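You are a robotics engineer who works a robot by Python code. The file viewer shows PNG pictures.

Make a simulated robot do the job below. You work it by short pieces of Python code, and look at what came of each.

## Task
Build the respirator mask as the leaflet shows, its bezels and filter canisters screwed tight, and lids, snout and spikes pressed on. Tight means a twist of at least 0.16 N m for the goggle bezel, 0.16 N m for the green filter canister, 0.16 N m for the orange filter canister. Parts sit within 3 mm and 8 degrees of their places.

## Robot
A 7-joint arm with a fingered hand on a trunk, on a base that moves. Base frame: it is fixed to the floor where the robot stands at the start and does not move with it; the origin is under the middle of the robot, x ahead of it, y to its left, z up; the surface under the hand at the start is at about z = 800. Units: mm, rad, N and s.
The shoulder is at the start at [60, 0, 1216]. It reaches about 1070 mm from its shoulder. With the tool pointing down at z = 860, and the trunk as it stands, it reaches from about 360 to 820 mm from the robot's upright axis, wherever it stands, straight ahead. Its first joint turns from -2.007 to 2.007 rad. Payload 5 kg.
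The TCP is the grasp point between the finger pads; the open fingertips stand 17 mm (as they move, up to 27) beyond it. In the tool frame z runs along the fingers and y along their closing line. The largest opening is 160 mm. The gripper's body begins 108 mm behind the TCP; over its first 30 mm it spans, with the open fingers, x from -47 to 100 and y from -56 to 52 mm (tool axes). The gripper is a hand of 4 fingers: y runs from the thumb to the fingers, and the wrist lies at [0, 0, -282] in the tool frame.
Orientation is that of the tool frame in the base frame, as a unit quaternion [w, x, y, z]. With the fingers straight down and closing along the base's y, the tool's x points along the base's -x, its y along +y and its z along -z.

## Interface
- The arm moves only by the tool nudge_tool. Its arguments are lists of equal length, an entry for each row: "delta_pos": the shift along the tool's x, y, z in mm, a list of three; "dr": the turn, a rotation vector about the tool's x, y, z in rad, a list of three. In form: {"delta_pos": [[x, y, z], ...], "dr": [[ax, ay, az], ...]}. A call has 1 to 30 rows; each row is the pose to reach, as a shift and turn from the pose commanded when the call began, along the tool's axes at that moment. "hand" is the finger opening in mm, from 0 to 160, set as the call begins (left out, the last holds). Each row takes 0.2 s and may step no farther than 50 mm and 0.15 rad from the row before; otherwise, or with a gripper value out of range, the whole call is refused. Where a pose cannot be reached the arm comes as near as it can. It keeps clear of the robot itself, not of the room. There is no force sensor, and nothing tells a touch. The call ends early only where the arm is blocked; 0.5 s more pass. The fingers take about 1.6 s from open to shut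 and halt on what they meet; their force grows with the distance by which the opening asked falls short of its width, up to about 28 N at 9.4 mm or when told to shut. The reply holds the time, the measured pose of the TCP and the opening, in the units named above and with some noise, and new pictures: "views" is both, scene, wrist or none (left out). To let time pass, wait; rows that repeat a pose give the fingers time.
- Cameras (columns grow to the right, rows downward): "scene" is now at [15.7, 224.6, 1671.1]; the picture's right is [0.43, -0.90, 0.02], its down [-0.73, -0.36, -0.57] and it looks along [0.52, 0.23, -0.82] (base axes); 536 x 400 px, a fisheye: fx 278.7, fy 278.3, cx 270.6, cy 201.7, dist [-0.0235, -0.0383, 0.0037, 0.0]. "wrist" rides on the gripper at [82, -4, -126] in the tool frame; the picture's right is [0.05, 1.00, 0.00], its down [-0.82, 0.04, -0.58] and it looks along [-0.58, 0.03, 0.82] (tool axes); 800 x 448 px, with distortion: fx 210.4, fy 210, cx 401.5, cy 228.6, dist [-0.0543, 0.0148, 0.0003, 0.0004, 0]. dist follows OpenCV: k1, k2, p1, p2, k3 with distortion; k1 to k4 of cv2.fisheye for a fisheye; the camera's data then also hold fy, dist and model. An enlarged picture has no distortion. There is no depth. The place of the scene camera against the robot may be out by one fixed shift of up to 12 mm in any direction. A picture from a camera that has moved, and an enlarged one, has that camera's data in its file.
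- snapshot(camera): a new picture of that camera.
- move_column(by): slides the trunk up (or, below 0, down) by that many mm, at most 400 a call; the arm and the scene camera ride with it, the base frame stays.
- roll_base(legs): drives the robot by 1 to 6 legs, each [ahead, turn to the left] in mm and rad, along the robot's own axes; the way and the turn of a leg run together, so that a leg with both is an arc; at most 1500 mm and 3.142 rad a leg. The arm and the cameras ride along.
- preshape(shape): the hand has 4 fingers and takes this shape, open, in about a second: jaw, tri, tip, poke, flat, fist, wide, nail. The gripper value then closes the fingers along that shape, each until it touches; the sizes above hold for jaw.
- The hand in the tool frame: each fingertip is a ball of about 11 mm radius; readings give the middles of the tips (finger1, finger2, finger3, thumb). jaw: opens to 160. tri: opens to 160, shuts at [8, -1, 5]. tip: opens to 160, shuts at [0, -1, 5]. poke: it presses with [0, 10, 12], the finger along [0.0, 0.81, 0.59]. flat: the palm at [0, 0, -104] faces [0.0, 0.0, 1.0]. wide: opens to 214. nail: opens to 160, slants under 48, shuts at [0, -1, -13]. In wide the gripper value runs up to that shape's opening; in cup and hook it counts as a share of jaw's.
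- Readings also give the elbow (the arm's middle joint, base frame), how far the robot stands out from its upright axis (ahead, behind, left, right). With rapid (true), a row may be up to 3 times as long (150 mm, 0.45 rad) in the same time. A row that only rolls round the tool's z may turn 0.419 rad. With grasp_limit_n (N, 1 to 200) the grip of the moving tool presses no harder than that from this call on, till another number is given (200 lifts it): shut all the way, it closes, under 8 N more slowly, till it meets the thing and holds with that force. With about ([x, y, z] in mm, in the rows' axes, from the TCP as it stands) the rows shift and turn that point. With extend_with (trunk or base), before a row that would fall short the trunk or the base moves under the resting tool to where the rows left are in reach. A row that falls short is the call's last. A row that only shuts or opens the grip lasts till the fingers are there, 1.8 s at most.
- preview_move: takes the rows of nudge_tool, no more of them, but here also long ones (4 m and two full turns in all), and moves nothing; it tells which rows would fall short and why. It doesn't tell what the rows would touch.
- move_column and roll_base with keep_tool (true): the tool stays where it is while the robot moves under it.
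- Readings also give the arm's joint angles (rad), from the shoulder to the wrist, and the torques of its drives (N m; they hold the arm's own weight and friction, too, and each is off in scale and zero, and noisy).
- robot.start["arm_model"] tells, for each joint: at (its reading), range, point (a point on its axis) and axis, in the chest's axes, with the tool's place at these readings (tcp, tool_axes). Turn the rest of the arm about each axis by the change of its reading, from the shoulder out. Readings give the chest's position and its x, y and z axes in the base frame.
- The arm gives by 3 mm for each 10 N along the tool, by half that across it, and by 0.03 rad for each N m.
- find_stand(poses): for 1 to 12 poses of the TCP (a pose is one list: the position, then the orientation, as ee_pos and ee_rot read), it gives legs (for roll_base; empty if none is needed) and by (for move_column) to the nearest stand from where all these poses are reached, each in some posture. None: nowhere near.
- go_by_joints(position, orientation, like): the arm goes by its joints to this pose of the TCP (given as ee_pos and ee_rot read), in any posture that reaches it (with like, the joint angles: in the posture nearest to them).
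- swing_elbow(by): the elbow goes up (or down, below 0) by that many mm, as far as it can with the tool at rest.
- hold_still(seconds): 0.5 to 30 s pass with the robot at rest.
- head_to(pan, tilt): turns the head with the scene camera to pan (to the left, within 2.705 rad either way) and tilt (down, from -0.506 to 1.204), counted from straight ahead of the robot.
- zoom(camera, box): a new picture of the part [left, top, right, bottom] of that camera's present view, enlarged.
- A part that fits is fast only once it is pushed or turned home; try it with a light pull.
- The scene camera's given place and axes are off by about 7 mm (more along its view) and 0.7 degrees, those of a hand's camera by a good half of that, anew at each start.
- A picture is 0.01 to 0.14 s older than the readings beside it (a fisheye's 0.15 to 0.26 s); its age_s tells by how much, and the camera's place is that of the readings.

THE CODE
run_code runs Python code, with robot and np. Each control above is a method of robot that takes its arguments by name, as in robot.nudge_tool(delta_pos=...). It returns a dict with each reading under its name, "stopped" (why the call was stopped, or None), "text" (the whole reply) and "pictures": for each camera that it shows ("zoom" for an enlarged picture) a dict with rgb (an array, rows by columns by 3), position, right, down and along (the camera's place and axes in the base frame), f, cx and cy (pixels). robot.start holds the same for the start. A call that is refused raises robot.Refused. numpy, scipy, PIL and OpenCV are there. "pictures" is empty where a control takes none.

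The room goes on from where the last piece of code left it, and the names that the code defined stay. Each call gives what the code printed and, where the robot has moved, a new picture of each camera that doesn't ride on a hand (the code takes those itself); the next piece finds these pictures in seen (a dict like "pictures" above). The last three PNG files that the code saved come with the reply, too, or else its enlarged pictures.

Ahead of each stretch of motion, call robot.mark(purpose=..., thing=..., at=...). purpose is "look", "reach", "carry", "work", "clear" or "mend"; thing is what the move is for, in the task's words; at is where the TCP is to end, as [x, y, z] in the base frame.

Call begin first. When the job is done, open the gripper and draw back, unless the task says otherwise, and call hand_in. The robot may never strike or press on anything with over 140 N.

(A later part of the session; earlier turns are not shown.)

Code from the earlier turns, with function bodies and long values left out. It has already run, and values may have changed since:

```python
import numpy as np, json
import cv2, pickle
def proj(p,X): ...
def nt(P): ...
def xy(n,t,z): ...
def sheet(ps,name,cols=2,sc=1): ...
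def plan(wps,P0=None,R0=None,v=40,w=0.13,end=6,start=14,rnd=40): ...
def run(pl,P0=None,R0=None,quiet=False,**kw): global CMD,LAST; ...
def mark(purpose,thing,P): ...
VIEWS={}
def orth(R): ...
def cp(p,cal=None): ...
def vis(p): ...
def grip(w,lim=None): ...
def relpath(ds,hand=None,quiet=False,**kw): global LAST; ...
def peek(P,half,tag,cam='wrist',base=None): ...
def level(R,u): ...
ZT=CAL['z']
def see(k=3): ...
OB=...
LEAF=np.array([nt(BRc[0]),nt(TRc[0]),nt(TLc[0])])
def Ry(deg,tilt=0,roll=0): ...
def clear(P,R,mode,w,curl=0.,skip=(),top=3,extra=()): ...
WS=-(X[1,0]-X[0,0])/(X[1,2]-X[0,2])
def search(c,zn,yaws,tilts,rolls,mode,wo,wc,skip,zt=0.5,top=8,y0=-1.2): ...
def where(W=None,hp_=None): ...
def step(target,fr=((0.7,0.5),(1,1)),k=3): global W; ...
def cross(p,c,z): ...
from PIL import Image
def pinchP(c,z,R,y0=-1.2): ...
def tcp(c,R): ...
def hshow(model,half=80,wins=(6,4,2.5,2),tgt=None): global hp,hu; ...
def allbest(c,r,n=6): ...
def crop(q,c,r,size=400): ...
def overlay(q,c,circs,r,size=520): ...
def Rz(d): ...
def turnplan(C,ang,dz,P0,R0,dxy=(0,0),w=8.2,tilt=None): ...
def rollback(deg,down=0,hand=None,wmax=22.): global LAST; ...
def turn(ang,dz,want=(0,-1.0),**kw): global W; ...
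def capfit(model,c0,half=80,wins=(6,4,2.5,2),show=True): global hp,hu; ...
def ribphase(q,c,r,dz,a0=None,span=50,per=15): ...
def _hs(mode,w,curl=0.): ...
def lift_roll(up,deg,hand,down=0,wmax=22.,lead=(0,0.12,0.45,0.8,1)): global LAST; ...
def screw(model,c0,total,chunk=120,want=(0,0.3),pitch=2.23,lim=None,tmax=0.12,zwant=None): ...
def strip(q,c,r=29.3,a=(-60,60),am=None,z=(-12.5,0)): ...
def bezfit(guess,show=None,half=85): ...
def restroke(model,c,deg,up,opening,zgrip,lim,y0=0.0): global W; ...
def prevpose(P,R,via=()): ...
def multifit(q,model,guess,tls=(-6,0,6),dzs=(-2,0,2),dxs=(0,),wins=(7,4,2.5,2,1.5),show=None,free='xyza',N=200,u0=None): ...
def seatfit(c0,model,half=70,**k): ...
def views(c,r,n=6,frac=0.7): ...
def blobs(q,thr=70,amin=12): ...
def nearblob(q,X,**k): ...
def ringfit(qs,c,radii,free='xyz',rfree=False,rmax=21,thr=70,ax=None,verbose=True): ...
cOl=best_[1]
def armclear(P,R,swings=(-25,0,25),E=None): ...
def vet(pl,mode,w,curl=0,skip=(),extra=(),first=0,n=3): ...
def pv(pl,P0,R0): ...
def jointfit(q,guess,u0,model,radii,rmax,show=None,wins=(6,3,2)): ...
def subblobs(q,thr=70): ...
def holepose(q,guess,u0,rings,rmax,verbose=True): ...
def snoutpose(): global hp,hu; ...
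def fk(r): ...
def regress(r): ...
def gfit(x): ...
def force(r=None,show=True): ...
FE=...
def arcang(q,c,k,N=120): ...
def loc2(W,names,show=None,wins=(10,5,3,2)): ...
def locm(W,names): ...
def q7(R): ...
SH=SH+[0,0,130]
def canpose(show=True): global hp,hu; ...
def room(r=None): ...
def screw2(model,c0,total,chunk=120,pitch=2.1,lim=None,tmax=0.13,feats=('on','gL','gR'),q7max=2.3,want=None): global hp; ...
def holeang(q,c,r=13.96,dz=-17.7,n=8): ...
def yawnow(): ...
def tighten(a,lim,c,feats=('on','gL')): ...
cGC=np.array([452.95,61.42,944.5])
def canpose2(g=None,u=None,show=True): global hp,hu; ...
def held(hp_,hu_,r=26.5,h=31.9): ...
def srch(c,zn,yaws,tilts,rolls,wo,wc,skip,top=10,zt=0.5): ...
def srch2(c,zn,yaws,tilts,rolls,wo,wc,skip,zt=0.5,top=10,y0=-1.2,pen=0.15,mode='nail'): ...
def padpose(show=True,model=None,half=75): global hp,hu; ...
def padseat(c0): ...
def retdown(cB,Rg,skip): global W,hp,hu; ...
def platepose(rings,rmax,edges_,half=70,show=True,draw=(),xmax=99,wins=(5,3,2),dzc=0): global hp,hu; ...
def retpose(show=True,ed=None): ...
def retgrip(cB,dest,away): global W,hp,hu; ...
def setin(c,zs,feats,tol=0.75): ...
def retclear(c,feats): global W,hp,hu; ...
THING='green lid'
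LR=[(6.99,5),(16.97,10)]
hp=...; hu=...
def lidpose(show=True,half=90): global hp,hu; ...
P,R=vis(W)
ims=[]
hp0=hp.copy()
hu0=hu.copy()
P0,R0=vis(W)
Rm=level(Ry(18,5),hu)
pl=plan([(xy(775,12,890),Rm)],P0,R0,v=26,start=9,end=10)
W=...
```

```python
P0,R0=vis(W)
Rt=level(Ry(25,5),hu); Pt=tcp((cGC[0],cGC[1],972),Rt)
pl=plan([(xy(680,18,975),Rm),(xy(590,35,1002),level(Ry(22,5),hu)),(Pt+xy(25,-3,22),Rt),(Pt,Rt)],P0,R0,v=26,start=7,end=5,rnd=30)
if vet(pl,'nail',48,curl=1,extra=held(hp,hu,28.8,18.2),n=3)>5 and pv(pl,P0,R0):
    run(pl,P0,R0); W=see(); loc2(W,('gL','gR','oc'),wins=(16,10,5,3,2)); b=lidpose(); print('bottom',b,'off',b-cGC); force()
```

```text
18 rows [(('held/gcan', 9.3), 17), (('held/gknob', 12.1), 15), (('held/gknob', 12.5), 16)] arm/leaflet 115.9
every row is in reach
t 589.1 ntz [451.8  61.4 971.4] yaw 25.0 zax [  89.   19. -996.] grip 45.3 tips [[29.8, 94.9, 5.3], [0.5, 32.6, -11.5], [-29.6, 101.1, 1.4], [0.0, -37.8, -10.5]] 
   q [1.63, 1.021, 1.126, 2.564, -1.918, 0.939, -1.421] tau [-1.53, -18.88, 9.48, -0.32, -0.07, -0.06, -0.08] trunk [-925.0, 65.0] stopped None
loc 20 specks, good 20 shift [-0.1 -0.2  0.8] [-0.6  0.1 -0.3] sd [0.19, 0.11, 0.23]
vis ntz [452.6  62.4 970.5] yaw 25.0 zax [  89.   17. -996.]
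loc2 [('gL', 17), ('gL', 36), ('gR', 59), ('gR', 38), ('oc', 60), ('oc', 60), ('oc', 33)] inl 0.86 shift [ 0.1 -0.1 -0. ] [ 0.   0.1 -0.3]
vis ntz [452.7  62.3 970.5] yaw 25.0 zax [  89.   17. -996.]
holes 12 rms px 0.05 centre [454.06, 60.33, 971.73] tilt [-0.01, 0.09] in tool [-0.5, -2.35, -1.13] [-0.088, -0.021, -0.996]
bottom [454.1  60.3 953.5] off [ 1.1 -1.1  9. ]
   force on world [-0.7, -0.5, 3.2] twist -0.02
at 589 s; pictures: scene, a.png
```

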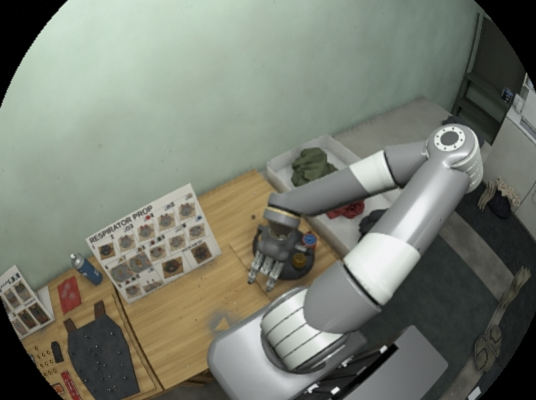

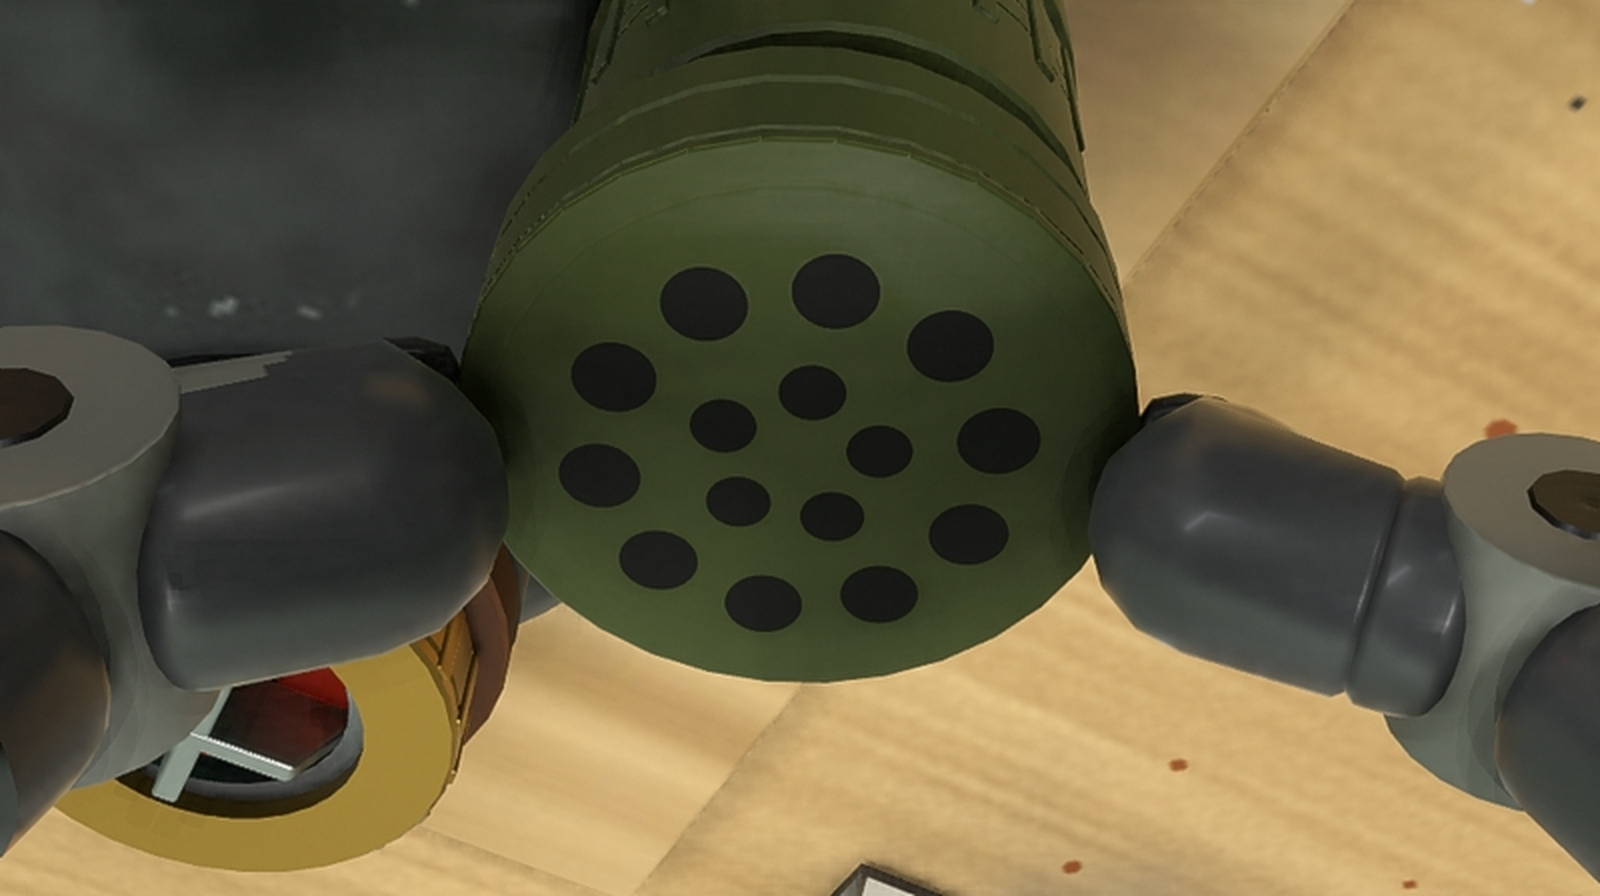

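```python
FT=('gL','gR','oc')
off=step((cGC[0],cGC[1],964.4),fr=((0.6,0.5),(0.8,0.85),(0.8,1))); loc2(W,FT,wins=(10,5,3,2)); b=lidpose(); print('off',(b-cGC).round(2)); F,tw=force()
```

```text
t 590.0 ntz [453.1  63.6 962.8] yaw 25.0 zax [  89.   19. -996.] grip 45.3 tips [[29.8, 94.9, 5.3], [0.5, 32.6, -11.5], [-29.6, 101.1, 1.4], [0.0, -37.8, -10.5]] 
   q [1.609, 1.037, 1.098, 2.562, -1.955, 0.937, -1.391] tau [-1.24, -19.13, 9.27, 0.58, -0.17, -0.13, -0.02] trunk [-925.0, 65.0] stopped None
loc 21 specks, good 21 shift [ 0.4 -1.5  0. ] [ 1.5 -1.4  1. ] sd [0.14, 0.11, 0.2]
vis ntz [452.8  64.6 962.7] yaw 25.0 zax [  88.   17. -996.]
   held point [454.15, 62.65, 963.96] off [1.2, 1.23, -0.44]
loc2 [('gL', 24), ('gL', 33), ('gR', 58), ('gR', 38), ('oc', 59), ('oc', 60), ('oc', 33)] inl 0.86 shift [-0.1 -0.1 -0.2] [ 0.3 -0.2 -0.8]
vis ntz [452.7  64.5 962.6] yaw 25.0 zax [  88.   17. -996.]
holes 12 rms px 0.04 centre [454.11, 62.55, 963.76] tilt [0.04, 0.08] in tool [-0.51, -2.35, -1.09] [-0.088, -0.021, -0.996]
off [1.1 1.1 1.1]
   force on world [-0.5, -0.3, 2.5] twist 0.01
at 590 s; pictures: scene, a.png
```

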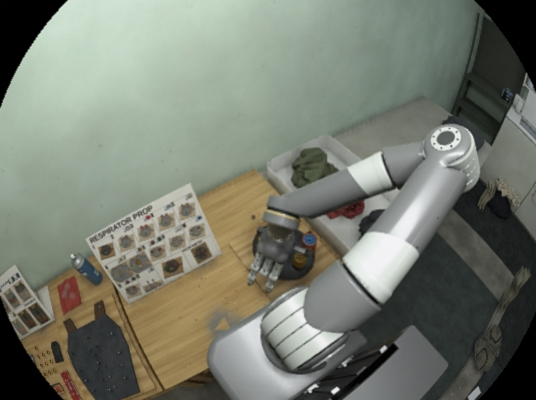

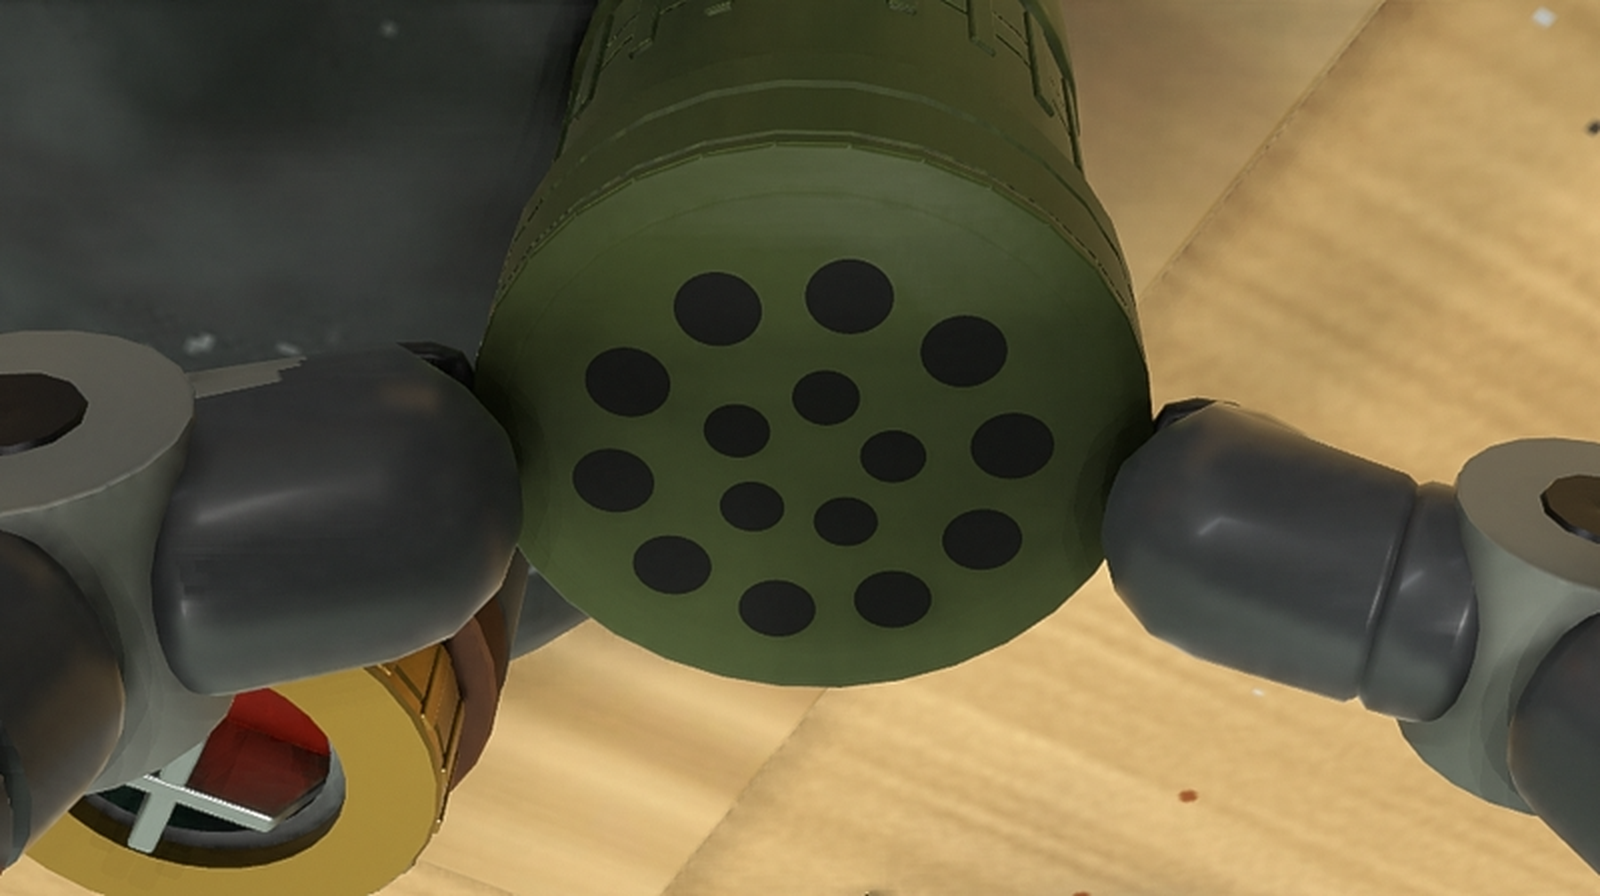

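```python
off=step((cGC[0],cGC[1],960.6),fr=((0.85,0.0),(0.85,0.15),(0.85,0.6),(0.85,1))); loc2(W,FT,wins=(10,5,3,2)); b=lidpose(); print('off',(b-cGC).round(2)); F,tw=force()
```

```text
t 591.1 ntz [451.3  63.4 961.1] yaw 24.8 zax [  89.   17. -996.] grip 45.3 tips [[29.8, 94.9, 5.3], [0.5, 32.6, -11.5], [-29.6, 101.1, 1.4], [0.0, -37.8, -10.5]] 
   q [1.604, 1.042, 1.087, 2.562, -1.97, 0.935, -1.381] tau [-1.47, -18.47, 9.49, 0.95, -0.01, -0.34, -0.12] trunk [-925.0, 65.0] stopped None
loc 19 specks, good 19 shift [ 0.6  0.5 -0.7] [1.3 1.  1.4] sd [0.14, 0.11, 0.2]
vis ntz [451.8  64.5 959.7] yaw 25.0 zax [  88.   16. -996.]
   held point [453.16, 62.6, 960.86] off [0.21, 1.18, 0.26]
loc2 [('gL', 28), ('gL', 34), ('gR', 58), ('gR', 34), ('oc', 60), ('oc', 60), ('oc', 30)] inl 0.88 shift [-0.1 -0.1 -0.1] [ 0.1 -0.3 -0.7]
vis ntz [451.8  64.4 959.6] yaw 25.0 zax [  88.   16. -996.]
holes 15 rms px 0.09 centre [453.14, 62.32, 960.88] tilt [0.88, 0.41] in tool [-0.45, -2.5, -1.23] [-0.104, -0.023, -0.994]
off [-0.1  0.8 -1.8]
   force on world [-0.5, 0.8, 2.5] twist -0.07
at 591 s; pictures: scene, a.png
```

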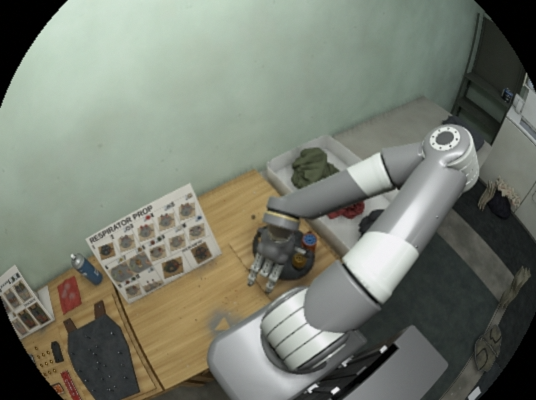

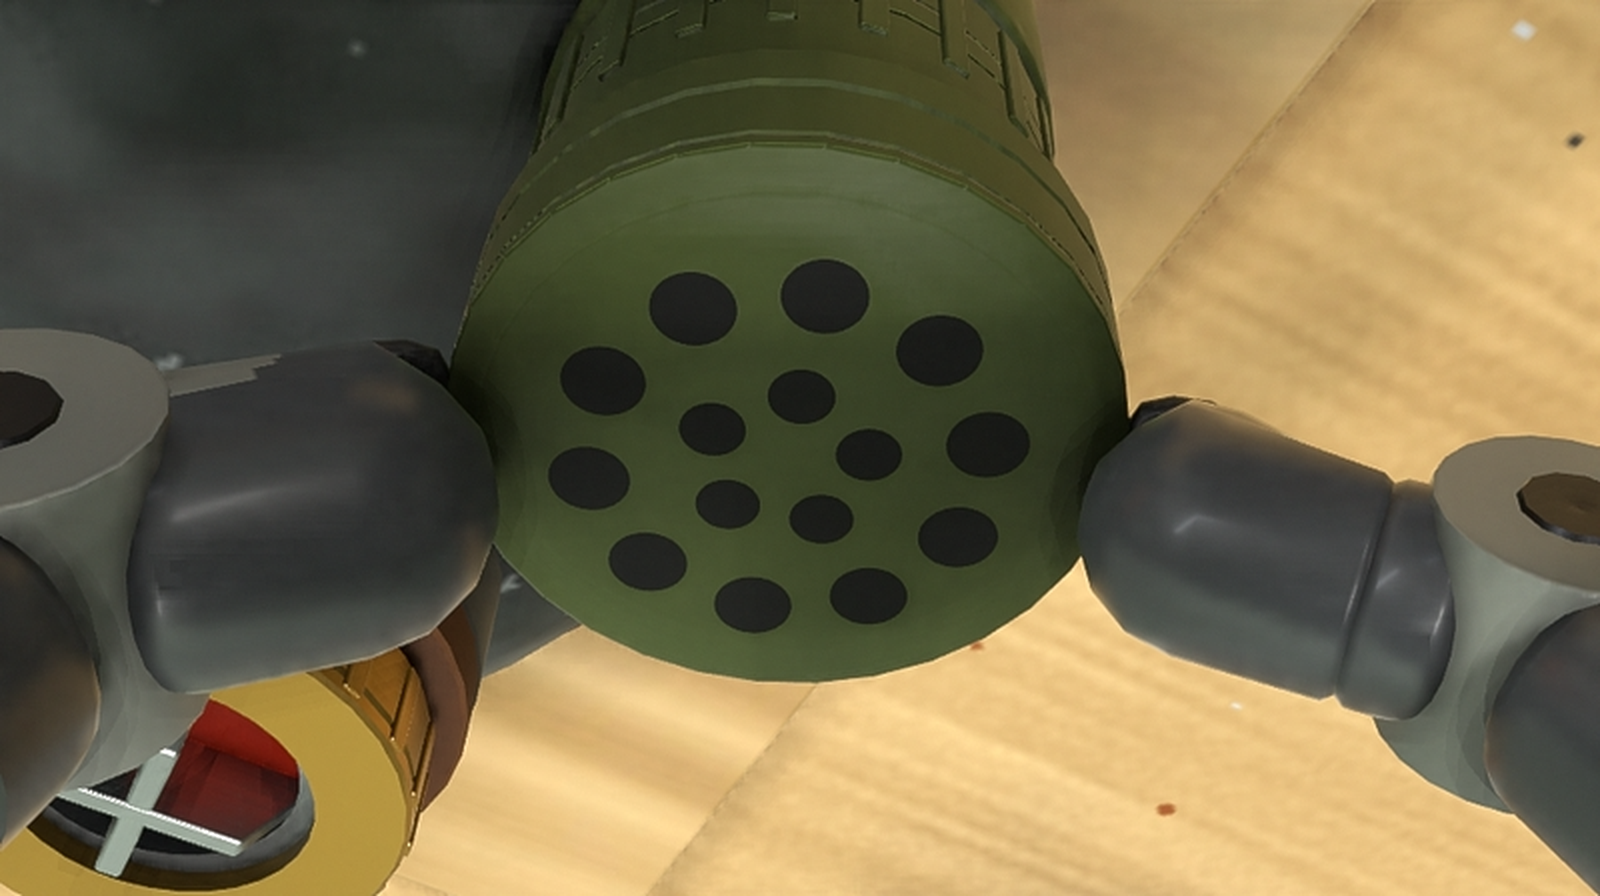

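```python
mark('work',THING,xy(cGC[0],cGC[1],950))
off=step((cGC[0],cGC[1],955.8),fr=((0.8,0.2),(0.8,0.6),(0.8,1))); loc2(W,FT,wins=(10,5,3,2)); b=lidpose(); print('off',(b-cGC).round(2)); F,tw=force()
```

```text
t 592.1 ntz [451.   62.8 955.8] yaw 24.9 zax [  89.   17. -996.] grip 45.3 tips [[29.8, 94.9, 5.3], [0.5, 32.6, -11.5], [-29.6, 101.1, 1.4], [0.0, -37.8, -10.5]] 
   q [1.6, 1.049, 1.072, 2.56, -1.988, 0.93, -1.374] tau [-0.56, -19.09, 8.24, 1.28, 0.12, 0.23, -0.09] trunk [-925.0, 65.0] stopped None
loc 17 specks, good 17 shift [ 0.8 -0.6  0.8] [ 1.9 -0.2  1.5] sd [0.17, 0.12, 0.24]
vis ntz [450.8  63.6 955.2] yaw 25.1 zax [  89.   16. -996.]
   held point [452.18, 61.54, 956.57] off [-0.77, 0.12, 0.77]
loc2 [('gL', 28), ('gL', 35), ('gR', 57), ('gR', 32), ('oc', 59), ('oc', 60), ('oc', 30)] inl 0.89 shift [-0.1 -0.1 -0. ] [ 0.2 -0.2 -0.6]
vis ntz [450.7  63.5 955.2] yaw 25.0 zax [  89.   17. -996.]
holes 12 rms px 0.05 centre [452.2, 61.42, 956.59] tilt [0.04, 0.07] in tool [-0.55, -2.53, -1.26] [-0.089, -0.022, -0.996]
off [-0.8 -0.  -6.1]
   force on world [-2.4, -0.5, 1.3] twist -0.05
at 592 s; pictures: scene, a.png
```

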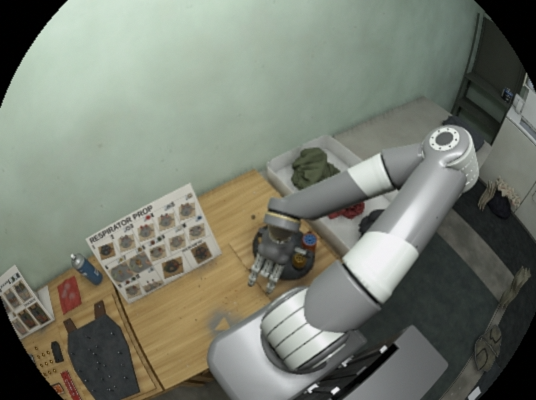

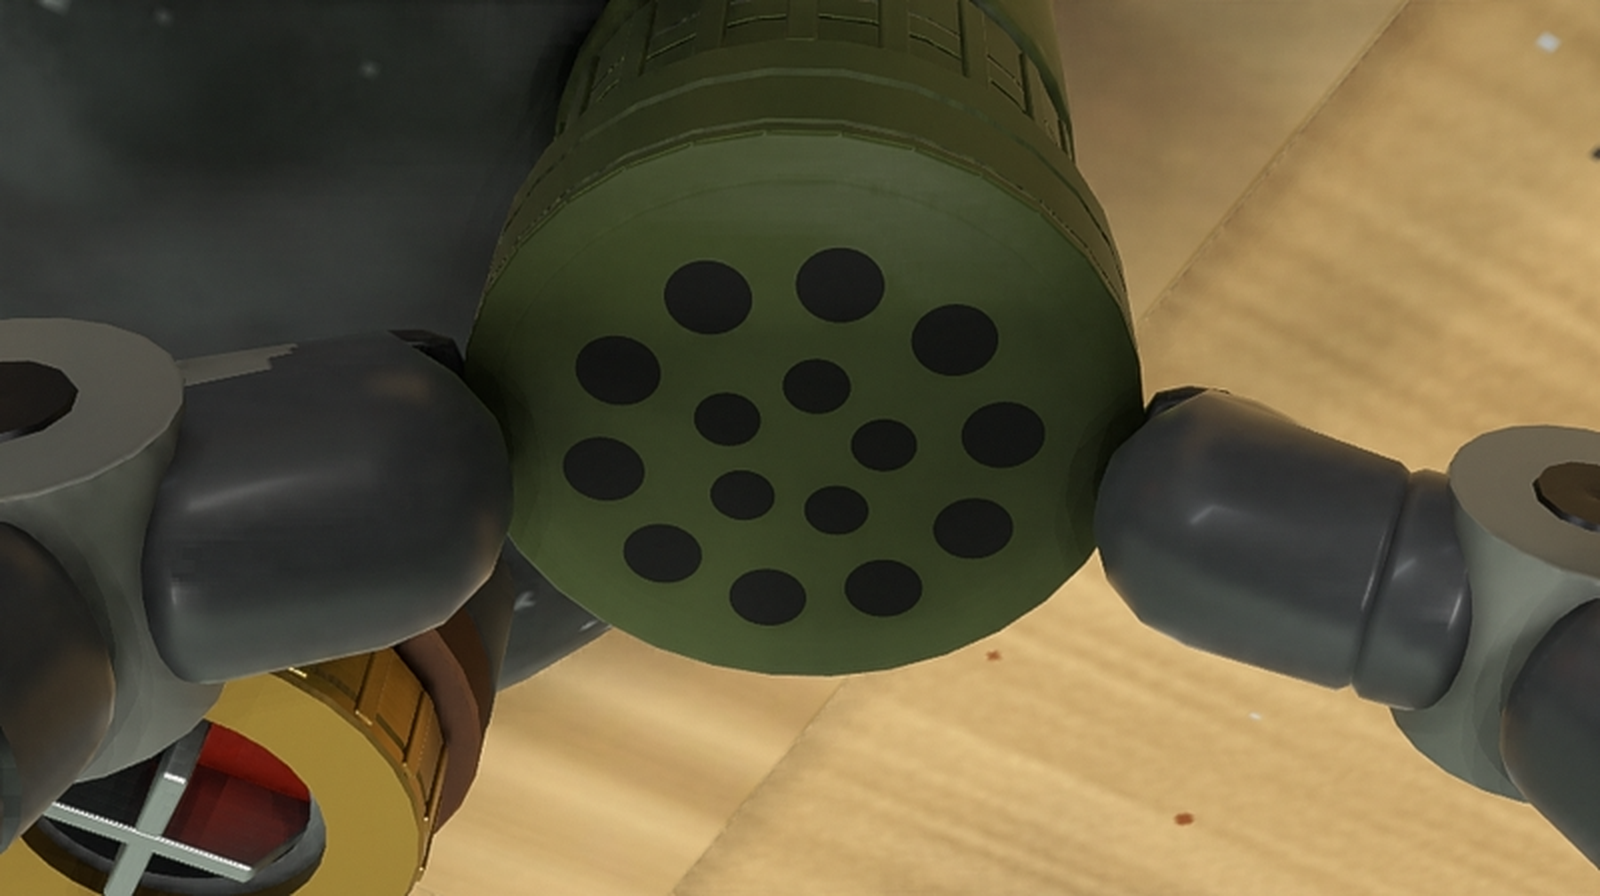

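```python
relpath([(0.4,0,-1),(0.6,0,-2.5),(0.6,0,-4)],grasp_limit_n=14); W=see(); loc2(W,FT,wins=(10,5,3,2)); b=lidpose(); print('off',(b-cGC).round(2)); F,tw=force()
```

```text
t 593.0 ntz [452.2  63.5 954.3] yaw 24.9 zax [  89.   19. -996.] grip 45.7 tips [[30.2, 95.0, 4.5], [0.5, 32.6, -11.5], [-30.2, 96.8, 4.3], [0.0, -37.6, -11.9]] 
   q [1.597, 1.049, 1.068, 2.557, -1.986, 0.929, -1.374] tau [-0.9, -18.06, 6.34, 0.76, 0.01, 0.12, -0.1] trunk [-925.0, 65.0] stopped None
loc 17 specks, good 17 shift [-0.1 -1.   0.3] [-0.6  0.3  0.5] sd [0.15, 0.11, 0.25]
vis ntz [451.   63.8 954.5] yaw 25.1 zax [  89.   18. -996.]
loc2 [('gL', 29), ('gL', 36), ('gR', 57), ('gR', 31), ('oc', 60), ('oc', 60), ('oc', 29)] inl 0.86 shift [-0.  -0.1  0. ] [ 0.1 -0.  -0.3]
vis ntz [451.   63.7 954.5] yaw 25.1 zax [  89.   18. -996.]
holes 12 rms px 0.04 centre [452.36, 61.49, 956.66] tilt [0.02, 0.15] in tool [-0.51, -2.65, -2.04] [-0.089, -0.019, -0.996]
off [-0.6  0.  -6. ]
   force on world [-0.9, -0.3, -8.4] twist -0.06
at 593 s; pictures: scene, a.png
```

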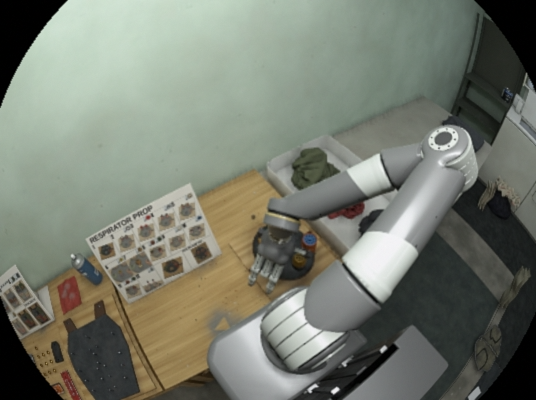

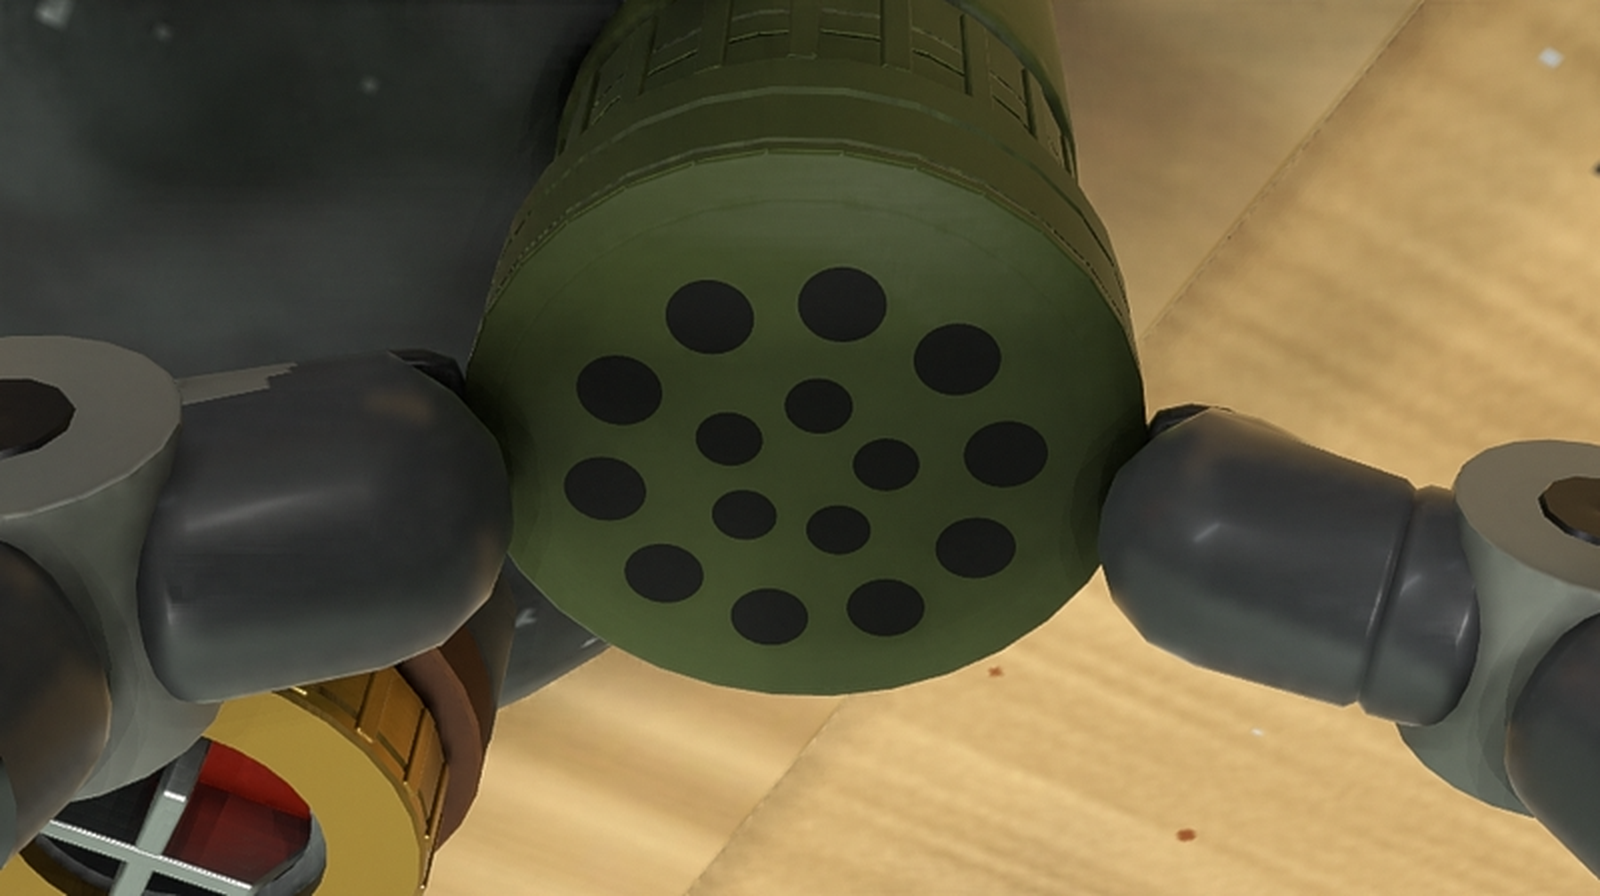

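```python
relpath([(0.2,0,-2),(0.3,0,-4),(0.3,0,-5),(0.3,0,-5)],grasp_limit_n=20); W=see(); loc2(W,FT,wins=(10,5,3,2)); b=lidpose(); print('off',(b-cGC).round(2)); F,tw=force()
```

```text
t 593.9 ntz [450.5  64.1 954.1] yaw 25.1 zax [  93.   14. -996.] grip 46.4 tips [[30.2, 94.3, 4.9], [0.1, 32.1, -12.6], [-29.8, 95.4, 4.2], [0.2, -38.9, -12.9]] 
   q [1.592, 1.051, 1.063, 2.56, -2.005, 0.93, -1.358] tau [-1.81, -16.1, 3.89, 0.67, 0.04, 0.13, -0.06] trunk [-925.0, 65.0] stopped None
loc 16 specks, good 16 shift [ 1.3 -0.   0.1] [ 1.1  0.9 -0.2] sd [0.19, 0.12, 0.26]
vis ntz [450.9  64.3 953.3] yaw 25.1 zax [  92.   12. -996.]
loc2 [('gL', 29), ('gL', 35), ('gR', 58), ('gR', 31), ('oc', 60), ('oc', 60), ('oc', 31)] inl 0.88 shift [-0.1 -0.1 -0. ] [ 0.3 -0.3 -0.6]
vis ntz [450.9  64.2 953.3] yaw 25.1 zax [  92.   13. -996.]
holes 12 rms px 0.04 centre [452.41, 61.41, 956.68] tilt [0.13, -0.02] in tool [-0.51, -3.25, -3.27] [-0.091, -0.029, -0.995]
off [-0.6 -0.  -6. ]
   force on world [0.2, 0.3, -20.3] twist -0.03
at 594 s; pictures: scene, a.png
```

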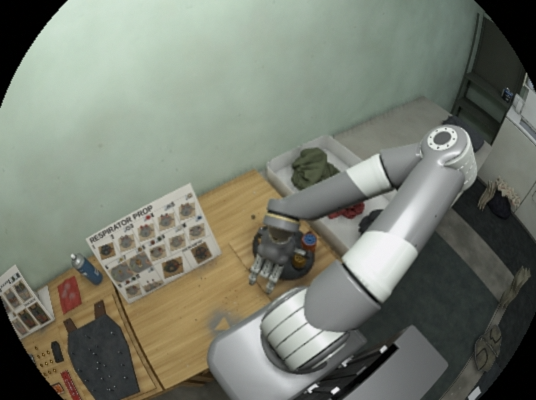

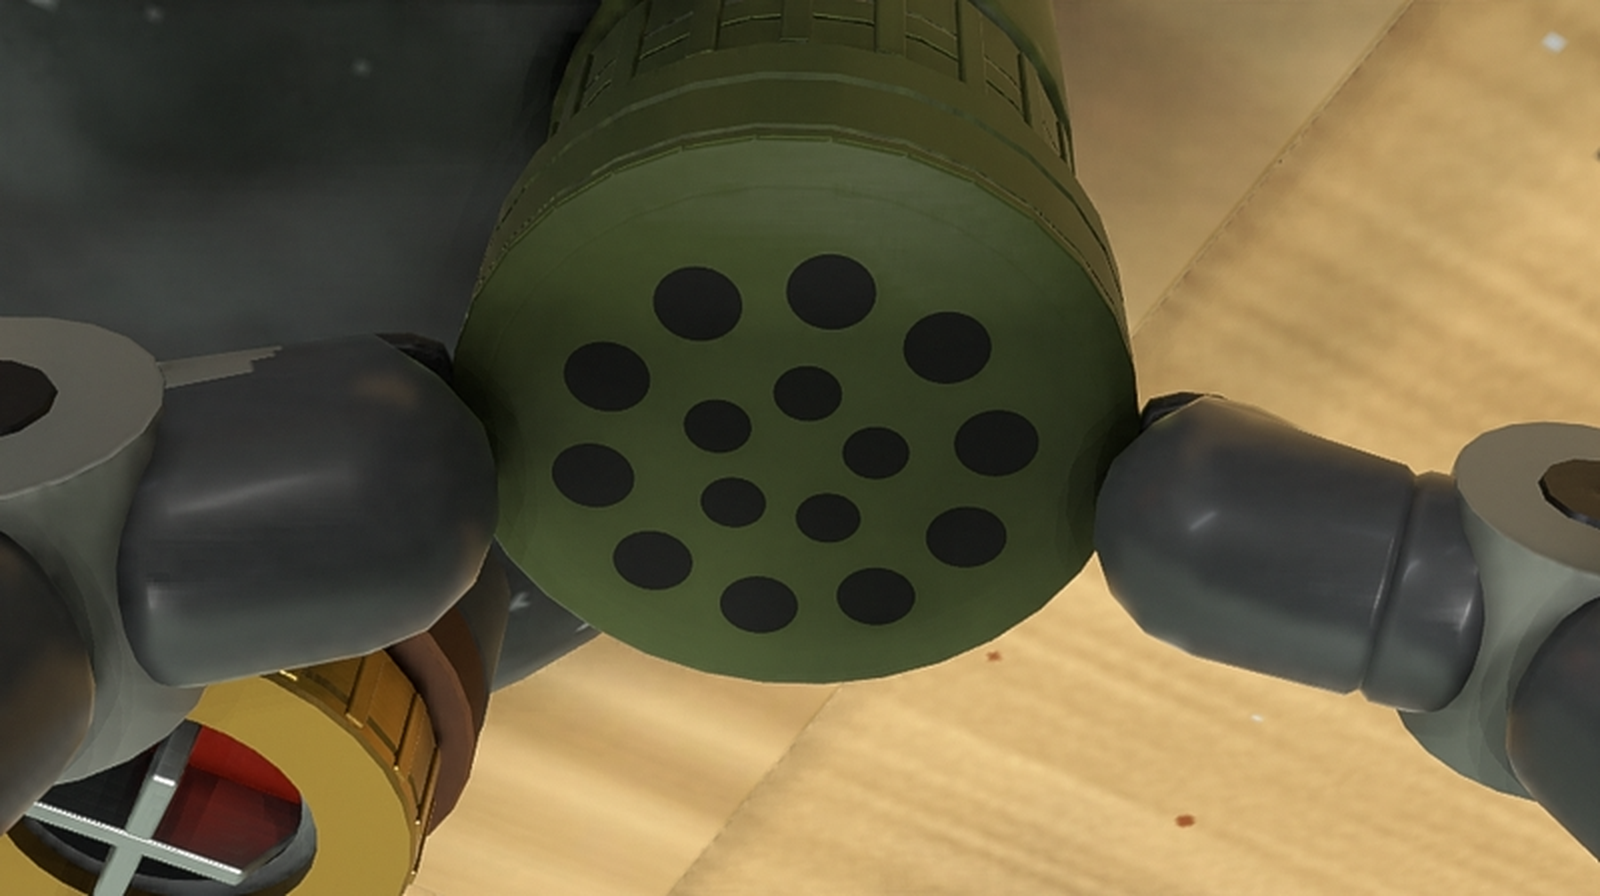

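```python
relpath([(0,0,4),(0,0,8),(0,0,10),(0,0,10.8)],grasp_limit_n=10); W=see(); loc2(W,FT,wins=(10,5,3,2)); b=lidpose(); print('off',(b-cGC).round(2)); F,tw=force()
```

```text
t 594.9 ntz [451.1  63.1 956.4] yaw 25.0 zax [  89.   19. -996.] grip 45.1 tips [[30.2, 94.3, 4.9], [-0.1, 32.5, -11.1], [-29.8, 95.4, 4.2], [-0.4, -38.0, -11.0]] 
   q [1.602, 1.051, 1.079, 2.56, -1.983, 0.937, -1.379] tau [-0.44, -20.75, 10.58, 0.33, -0.27, -0.09, -0.05] trunk [-925.0, 65.0] stopped None
loc 21 specks, good 20 shift [ 0.6  0.1 -0.5] [ 1.3  1.5 -0.1] sd [0.13, 0.1, 0.17]
vis ntz [451.4  64.  955.6] yaw 25.0 zax [  88.   16. -996.]
loc2 [('gL', 30), ('gL', 35), ('gR', 59), ('gR', 31), ('oc', 60), ('oc', 60), ('oc', 31)] inl 0.89 shift [-0.  -0.1 -0. ] [ 0.3 -0.  -0.4]
vis ntz [451.4  63.8 955.6] yaw 25.0 zax [  88.   16. -996.]
holes 14 rms px 0.05 centre [452.85, 61.49, 957.01] tilt [0.09, -0.0] in tool [-0.47, -2.77, -1.26] [-0.088, -0.023, -0.996]
off [-0.1  0.1 -5.7]
   force on world [-0.9, -1.5, 9.1] twist -0.01
at 595 s; pictures: scene, a.png
```

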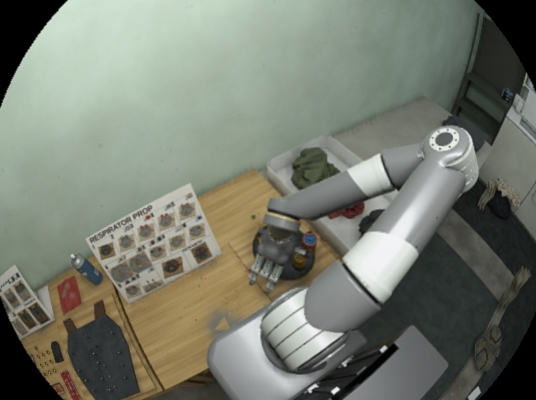

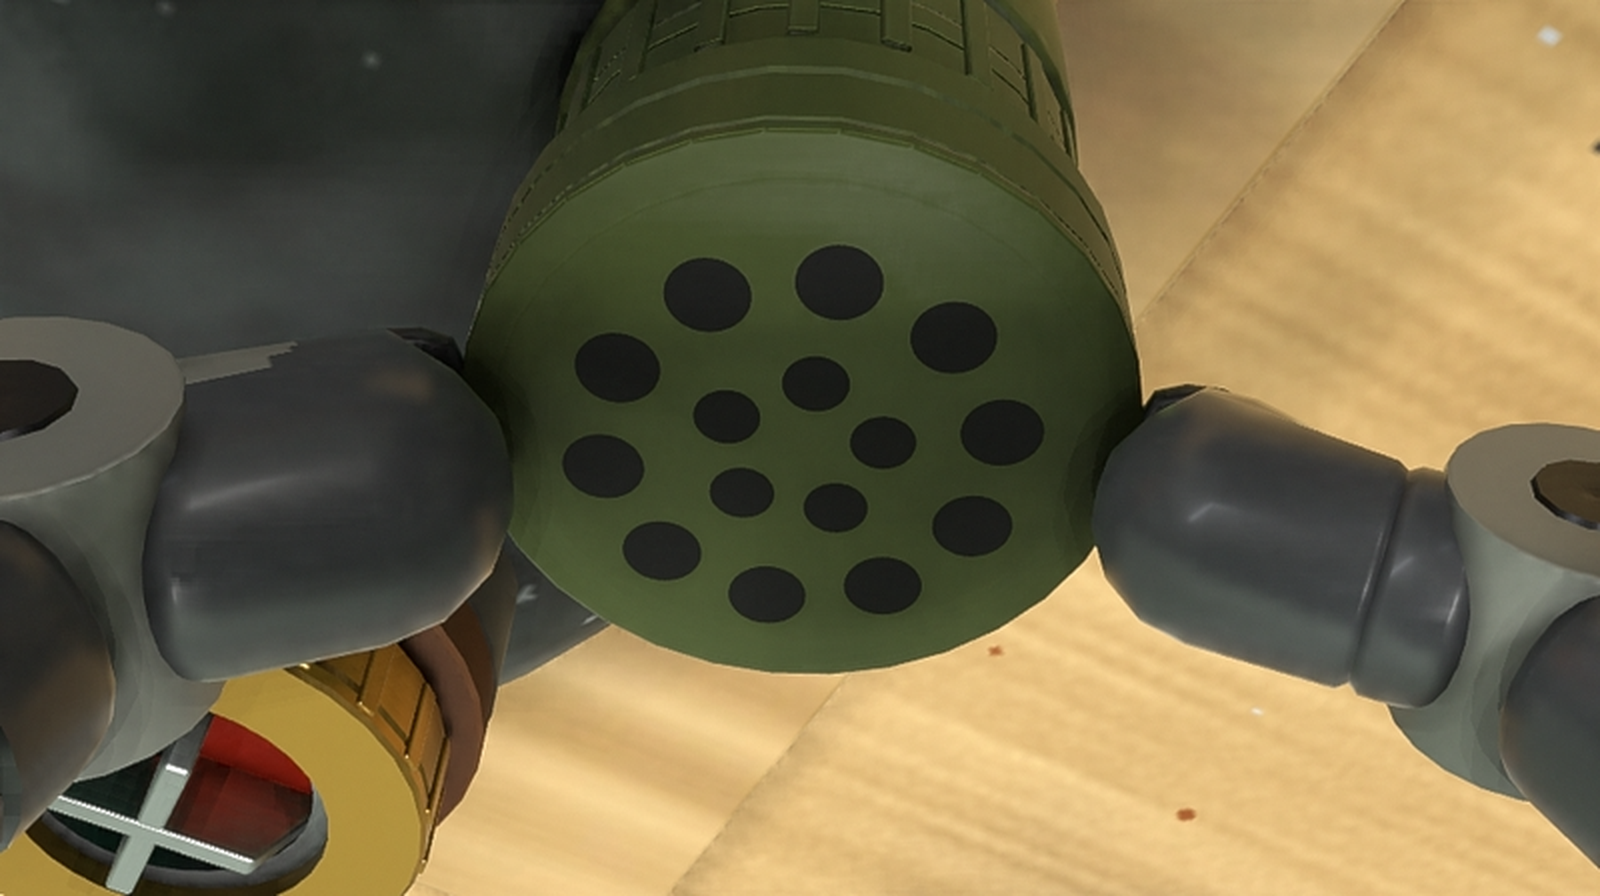

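```python
OB.pop('gknob',None); OB['glidon']=[452.95,61.45,28.8,957.0]; FE.pop('gc',None); FE.pop('gcn',None)
print(WS,LEAF)
srch2(cOl,ZT+13.5,range(-10,26,4),(2,4,6,8),(-3,0,3),60,48,('olid',),zt=0,top=10,pen=0.1)
for y,tl,ro in ((2,4,0),(6,5,0),(10,5,0),(6,5,3),(14,5,0)):
    R=Ry(y,tl,ro); P=xy(cOl[0],cOl[1],ZT+13.5); print(y,tl,ro,clear(P,R,'nail',60,0,skip=('olid',),top=4),armclear(P,R),armclear(P+[0,0,30],R),np.linalg.norm(nt(P-282*R[:,2])-(SH-[0,0,30])).round())
```

```text
0.3366730748917778 [[ 638.7  168.4  844.5]
 [ 788.9  161.2 1102.5]
 [ 807.3  579.6 1102.3]]
2 4 0 [('cam/wedge', -7.9), ('box/wall', 4.5), ('palm/wall', 15.3), ('spare/table', 15.9)] 19.5 39.4 740.0
6 5 0 [('cam/wedge', -9.5), ('box/wall', 7.8), ('spare/wedge', 10.7), ('spare/foot', 13.5)] 17.8 35.5 735.0
10 5 0 [('cam/wedge', -8.1), ('spare/wedge', 2.9), ('box/wall', 8.1), ('sparenail/wedge', 8.7)] 18.0 35.7 735.0
6 5 3 [('cam/wedge', -8.6), ('box/wall', 6.6), ('spare/wedge', 12.3), ('palm/wall', 14.5)] 18.8 37.0 733.0
14 5 0 [('cam/wedge', -6.2), ('spare/wedge', -4.6), ('sparenail/wedge', 0.4), ('box/wall', 8.7)] 18.2 36.1 735.0
at 595 s; pictures: none, as the robot has not moved
```

```python
cand=[(t,nt(cp(p)['position']).round()) for t,p in VIEWS.items() if p.get('cam')=='wrist' and nt(cp(p)['position'])[0]>760 and nt(cp(p)['position'])[1]>30]
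print(cand)
def ribpts(t):
    k=0.04*(t-160); return np.array([[822+k,t,841],[754+k,t,1042],[640+k,t,844]])
def draw(q):
    im=q['rgb'].copy()
    def line(a,b,col):
        X=np.array([xy(*(a+(b-a)*f)) for f in np.linspace(0,1,50)]); ok=((X-q['position'])@q['along'])/np.linalg.norm(X-q['position'],axis=1)>0.38
        if ok.any():
            for u in proj(q,X[ok]): cv2.circle(im,(int(u[0]),int(u[1])),1,col,-1)
    for t in (244,500):
        r_=ribpts(t); line(r_[0],r_[1],(255,0,255)); line(r_[0],r_[2],(0,255,255))
    line(LEAF[0],LEAF[1],(255,255,0)); line(LEAF[1],LEAF[2],(255,255,0))
    line(np.array([829,160,841.]),np.array([845,580,841.]),(0,255,0)); line(np.array([945,0,ZT]),np.array([960,600,ZT]),(255,0,0))
    return im
sel=[t for t,p in cand][-8:]
sheet([draw(cp(VIEWS[t])) for t,_ in cand[:8]],'a.png'); sheet([draw(cp(VIEWS[t])) for t in sel],'b.png')
```

```text
[('w22', array([888., 110., 987.])), ('w23', array([893., 116., 961.])), ('w24', array([894., 105., 985.])), ('w107', array([ 786.,   37., 1058.])), ('w108', array([ 804.,  196., 1018.])), ('w109', array([804., 198., 984.])), ('w110', array([ 804.,  198., 1002.])), ('w141', array([ 784.,  113., 1036.])), ('w142', array([798., 126., 988.])), ('w143', array([ 795.,  126., 1005.])), ('w165', array([833., 109., 996.])), ('w166', array([830., 123., 974.])), ('w167', array([ 830.,  103., 1008.])), ('w181', array([780.,  85., 997.])), ('w182', array([776.,  96., 970.])), ('w183', array([778.,  96., 971.])), ('w184', array([ 778.,   82., 1007.]))]
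at 595 s; pictures: a.png, b.png
```

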